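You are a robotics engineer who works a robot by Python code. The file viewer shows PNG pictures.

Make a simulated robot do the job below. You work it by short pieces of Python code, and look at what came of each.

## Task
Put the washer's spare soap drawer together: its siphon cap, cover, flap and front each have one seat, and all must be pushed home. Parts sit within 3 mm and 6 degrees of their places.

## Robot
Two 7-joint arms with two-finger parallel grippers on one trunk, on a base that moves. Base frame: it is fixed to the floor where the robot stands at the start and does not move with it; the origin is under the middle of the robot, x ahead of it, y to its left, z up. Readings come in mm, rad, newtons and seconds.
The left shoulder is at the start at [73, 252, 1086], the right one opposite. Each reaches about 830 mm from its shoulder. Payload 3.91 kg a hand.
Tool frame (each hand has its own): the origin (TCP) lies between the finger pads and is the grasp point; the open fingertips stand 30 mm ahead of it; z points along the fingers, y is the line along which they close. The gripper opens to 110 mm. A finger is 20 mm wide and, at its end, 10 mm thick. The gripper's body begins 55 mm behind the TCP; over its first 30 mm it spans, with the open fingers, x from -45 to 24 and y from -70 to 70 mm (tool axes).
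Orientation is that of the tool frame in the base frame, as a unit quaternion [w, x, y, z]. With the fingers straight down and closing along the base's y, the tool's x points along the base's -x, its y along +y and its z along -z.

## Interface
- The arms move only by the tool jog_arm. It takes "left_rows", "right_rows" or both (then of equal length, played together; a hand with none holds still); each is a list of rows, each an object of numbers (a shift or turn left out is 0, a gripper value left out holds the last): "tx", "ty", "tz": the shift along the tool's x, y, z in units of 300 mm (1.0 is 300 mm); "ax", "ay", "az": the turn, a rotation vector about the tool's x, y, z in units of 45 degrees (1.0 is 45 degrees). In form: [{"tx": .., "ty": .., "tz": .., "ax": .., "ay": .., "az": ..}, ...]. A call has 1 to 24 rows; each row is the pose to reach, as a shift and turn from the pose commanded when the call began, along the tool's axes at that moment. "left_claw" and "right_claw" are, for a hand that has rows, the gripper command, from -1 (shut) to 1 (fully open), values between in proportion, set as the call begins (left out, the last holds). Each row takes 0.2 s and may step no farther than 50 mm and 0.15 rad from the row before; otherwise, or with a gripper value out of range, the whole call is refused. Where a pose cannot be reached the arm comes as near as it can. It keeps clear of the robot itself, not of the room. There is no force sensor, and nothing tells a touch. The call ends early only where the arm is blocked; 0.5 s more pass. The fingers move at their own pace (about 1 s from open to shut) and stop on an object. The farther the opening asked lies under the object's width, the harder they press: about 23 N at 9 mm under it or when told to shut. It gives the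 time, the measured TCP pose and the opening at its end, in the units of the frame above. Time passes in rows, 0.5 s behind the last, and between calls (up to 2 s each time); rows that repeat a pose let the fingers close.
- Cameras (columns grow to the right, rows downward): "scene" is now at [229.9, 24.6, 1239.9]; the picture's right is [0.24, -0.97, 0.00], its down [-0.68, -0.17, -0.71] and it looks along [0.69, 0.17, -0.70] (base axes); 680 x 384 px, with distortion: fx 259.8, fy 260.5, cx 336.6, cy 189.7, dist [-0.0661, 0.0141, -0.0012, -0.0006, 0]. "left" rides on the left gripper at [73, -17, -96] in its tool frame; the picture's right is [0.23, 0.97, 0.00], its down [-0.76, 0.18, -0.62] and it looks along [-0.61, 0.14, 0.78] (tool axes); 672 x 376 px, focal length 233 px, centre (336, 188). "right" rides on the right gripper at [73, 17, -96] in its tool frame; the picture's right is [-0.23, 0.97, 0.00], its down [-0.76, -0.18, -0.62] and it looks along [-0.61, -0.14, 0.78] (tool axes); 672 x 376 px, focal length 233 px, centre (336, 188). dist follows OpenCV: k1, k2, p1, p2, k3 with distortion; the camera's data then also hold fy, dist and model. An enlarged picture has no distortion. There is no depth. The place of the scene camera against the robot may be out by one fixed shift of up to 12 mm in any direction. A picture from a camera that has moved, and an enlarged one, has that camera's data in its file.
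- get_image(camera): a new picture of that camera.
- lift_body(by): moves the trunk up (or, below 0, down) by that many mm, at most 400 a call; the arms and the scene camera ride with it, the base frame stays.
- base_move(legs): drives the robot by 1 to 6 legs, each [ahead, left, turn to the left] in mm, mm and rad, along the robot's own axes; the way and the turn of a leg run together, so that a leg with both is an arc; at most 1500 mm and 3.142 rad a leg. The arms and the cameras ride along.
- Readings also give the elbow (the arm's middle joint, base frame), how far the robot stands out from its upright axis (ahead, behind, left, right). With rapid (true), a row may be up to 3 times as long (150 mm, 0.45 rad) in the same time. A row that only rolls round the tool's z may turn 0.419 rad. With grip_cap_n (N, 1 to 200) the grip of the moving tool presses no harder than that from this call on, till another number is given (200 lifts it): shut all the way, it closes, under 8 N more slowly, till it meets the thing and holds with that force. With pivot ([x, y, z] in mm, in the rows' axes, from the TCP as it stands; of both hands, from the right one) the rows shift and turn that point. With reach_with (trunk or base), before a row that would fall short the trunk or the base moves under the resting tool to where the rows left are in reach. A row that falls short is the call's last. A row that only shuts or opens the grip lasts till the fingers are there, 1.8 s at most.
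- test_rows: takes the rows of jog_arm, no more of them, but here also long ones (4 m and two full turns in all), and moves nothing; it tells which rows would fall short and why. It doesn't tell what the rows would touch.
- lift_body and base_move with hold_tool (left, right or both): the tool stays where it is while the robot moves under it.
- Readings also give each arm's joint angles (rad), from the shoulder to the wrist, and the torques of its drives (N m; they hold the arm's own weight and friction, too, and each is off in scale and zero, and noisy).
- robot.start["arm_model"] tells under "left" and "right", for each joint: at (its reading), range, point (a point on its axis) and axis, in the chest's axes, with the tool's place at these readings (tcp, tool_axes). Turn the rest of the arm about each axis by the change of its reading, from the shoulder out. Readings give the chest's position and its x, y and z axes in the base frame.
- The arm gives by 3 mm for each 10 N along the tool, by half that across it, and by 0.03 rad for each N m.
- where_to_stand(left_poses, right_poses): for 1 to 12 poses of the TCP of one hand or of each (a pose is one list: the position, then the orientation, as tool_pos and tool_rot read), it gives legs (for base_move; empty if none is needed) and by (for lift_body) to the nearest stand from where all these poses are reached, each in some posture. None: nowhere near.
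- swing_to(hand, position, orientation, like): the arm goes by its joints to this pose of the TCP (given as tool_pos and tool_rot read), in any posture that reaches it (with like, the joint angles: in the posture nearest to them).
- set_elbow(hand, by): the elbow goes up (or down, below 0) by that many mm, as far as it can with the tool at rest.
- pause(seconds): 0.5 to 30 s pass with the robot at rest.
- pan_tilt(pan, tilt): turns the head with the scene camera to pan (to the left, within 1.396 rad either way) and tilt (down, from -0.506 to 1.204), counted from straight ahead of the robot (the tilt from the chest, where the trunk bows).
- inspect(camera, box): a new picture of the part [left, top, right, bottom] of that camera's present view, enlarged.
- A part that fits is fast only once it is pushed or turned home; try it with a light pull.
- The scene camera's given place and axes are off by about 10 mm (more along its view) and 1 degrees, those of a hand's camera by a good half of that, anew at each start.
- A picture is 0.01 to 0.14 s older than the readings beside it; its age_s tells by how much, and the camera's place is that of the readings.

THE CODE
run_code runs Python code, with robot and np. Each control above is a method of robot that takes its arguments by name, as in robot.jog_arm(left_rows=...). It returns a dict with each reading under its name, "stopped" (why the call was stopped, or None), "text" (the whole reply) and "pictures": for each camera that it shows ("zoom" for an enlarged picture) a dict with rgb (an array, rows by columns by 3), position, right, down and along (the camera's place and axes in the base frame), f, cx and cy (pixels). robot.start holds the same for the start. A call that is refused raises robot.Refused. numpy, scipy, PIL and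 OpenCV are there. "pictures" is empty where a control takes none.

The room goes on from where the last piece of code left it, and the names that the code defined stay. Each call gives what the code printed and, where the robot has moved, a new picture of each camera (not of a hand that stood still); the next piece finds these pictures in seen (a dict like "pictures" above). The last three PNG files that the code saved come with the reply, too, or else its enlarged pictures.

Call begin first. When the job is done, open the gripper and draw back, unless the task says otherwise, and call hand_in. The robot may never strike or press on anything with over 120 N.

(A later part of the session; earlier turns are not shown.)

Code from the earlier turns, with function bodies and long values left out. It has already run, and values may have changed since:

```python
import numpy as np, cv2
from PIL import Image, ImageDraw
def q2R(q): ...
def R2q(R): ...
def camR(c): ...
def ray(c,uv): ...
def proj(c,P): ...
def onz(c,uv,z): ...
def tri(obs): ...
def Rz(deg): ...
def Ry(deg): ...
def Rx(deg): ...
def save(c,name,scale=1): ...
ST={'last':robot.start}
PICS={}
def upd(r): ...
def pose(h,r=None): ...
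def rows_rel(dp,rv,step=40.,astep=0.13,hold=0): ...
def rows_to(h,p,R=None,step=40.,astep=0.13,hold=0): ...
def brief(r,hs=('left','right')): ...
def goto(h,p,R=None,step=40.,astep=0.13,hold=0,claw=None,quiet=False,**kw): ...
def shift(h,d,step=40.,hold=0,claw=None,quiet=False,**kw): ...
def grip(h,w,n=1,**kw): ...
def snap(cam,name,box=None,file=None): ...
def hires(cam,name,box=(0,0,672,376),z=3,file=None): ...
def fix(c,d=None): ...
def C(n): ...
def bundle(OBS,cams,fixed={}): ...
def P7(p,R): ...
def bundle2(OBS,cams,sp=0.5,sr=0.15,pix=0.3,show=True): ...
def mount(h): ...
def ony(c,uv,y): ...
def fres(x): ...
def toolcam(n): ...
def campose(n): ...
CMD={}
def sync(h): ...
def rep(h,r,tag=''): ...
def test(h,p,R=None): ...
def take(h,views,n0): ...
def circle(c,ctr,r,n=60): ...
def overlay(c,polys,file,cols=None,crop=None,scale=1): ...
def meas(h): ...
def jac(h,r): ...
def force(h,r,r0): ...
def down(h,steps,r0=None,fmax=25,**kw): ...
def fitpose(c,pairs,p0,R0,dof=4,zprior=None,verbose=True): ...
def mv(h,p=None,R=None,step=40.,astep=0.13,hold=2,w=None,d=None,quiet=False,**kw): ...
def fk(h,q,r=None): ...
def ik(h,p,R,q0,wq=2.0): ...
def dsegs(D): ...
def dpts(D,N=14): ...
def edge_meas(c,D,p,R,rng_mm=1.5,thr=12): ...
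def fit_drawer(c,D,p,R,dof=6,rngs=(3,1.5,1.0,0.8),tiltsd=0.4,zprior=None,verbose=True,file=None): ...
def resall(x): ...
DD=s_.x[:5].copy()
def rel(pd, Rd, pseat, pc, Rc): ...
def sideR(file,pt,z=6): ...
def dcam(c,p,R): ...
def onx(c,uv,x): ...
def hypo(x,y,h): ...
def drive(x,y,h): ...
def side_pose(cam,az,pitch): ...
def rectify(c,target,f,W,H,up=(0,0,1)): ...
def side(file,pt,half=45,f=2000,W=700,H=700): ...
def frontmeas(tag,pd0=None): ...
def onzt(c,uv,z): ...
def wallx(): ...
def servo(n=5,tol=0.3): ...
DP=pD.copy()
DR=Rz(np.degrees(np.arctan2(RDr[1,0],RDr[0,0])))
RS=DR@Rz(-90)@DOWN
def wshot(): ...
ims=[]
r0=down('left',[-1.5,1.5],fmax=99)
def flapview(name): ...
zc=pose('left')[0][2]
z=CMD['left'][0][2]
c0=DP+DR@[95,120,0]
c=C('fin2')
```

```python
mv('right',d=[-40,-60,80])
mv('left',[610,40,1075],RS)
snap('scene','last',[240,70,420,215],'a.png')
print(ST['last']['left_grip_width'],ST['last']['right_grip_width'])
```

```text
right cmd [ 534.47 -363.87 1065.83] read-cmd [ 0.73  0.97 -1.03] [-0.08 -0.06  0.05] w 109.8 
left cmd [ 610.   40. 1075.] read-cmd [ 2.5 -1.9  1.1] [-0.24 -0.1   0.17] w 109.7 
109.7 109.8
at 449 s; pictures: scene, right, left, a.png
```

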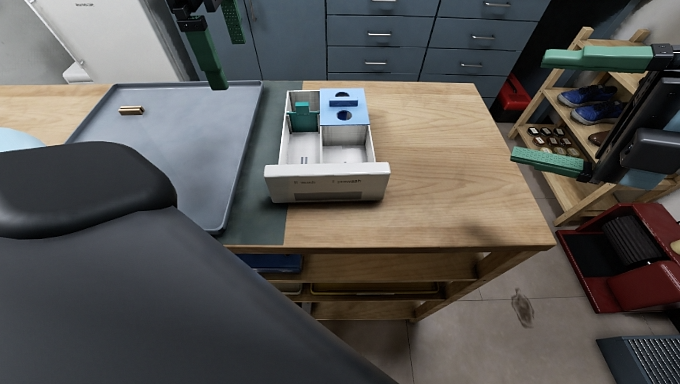

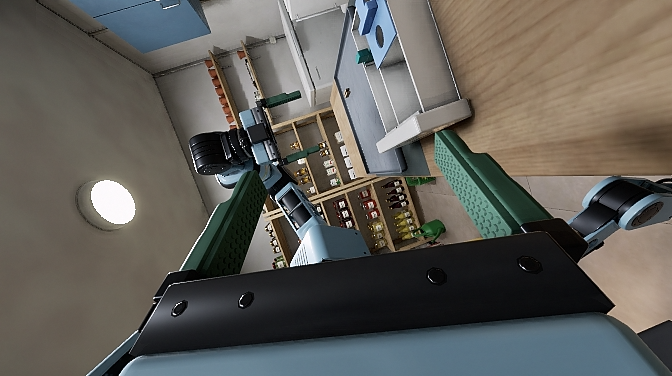

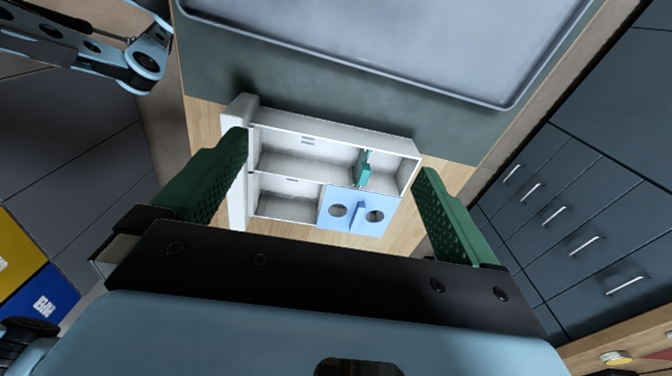

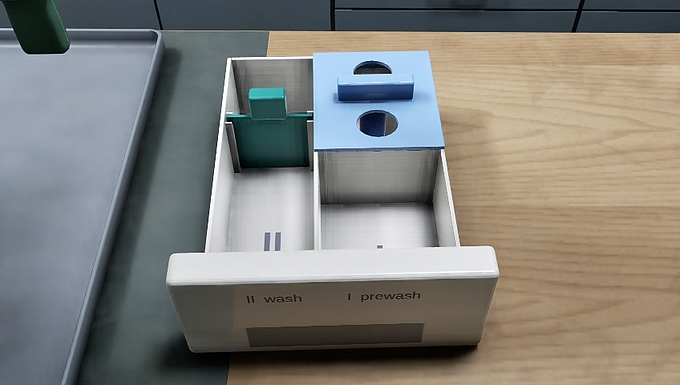

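Request:
hand_in()

```text
Handed in.
```

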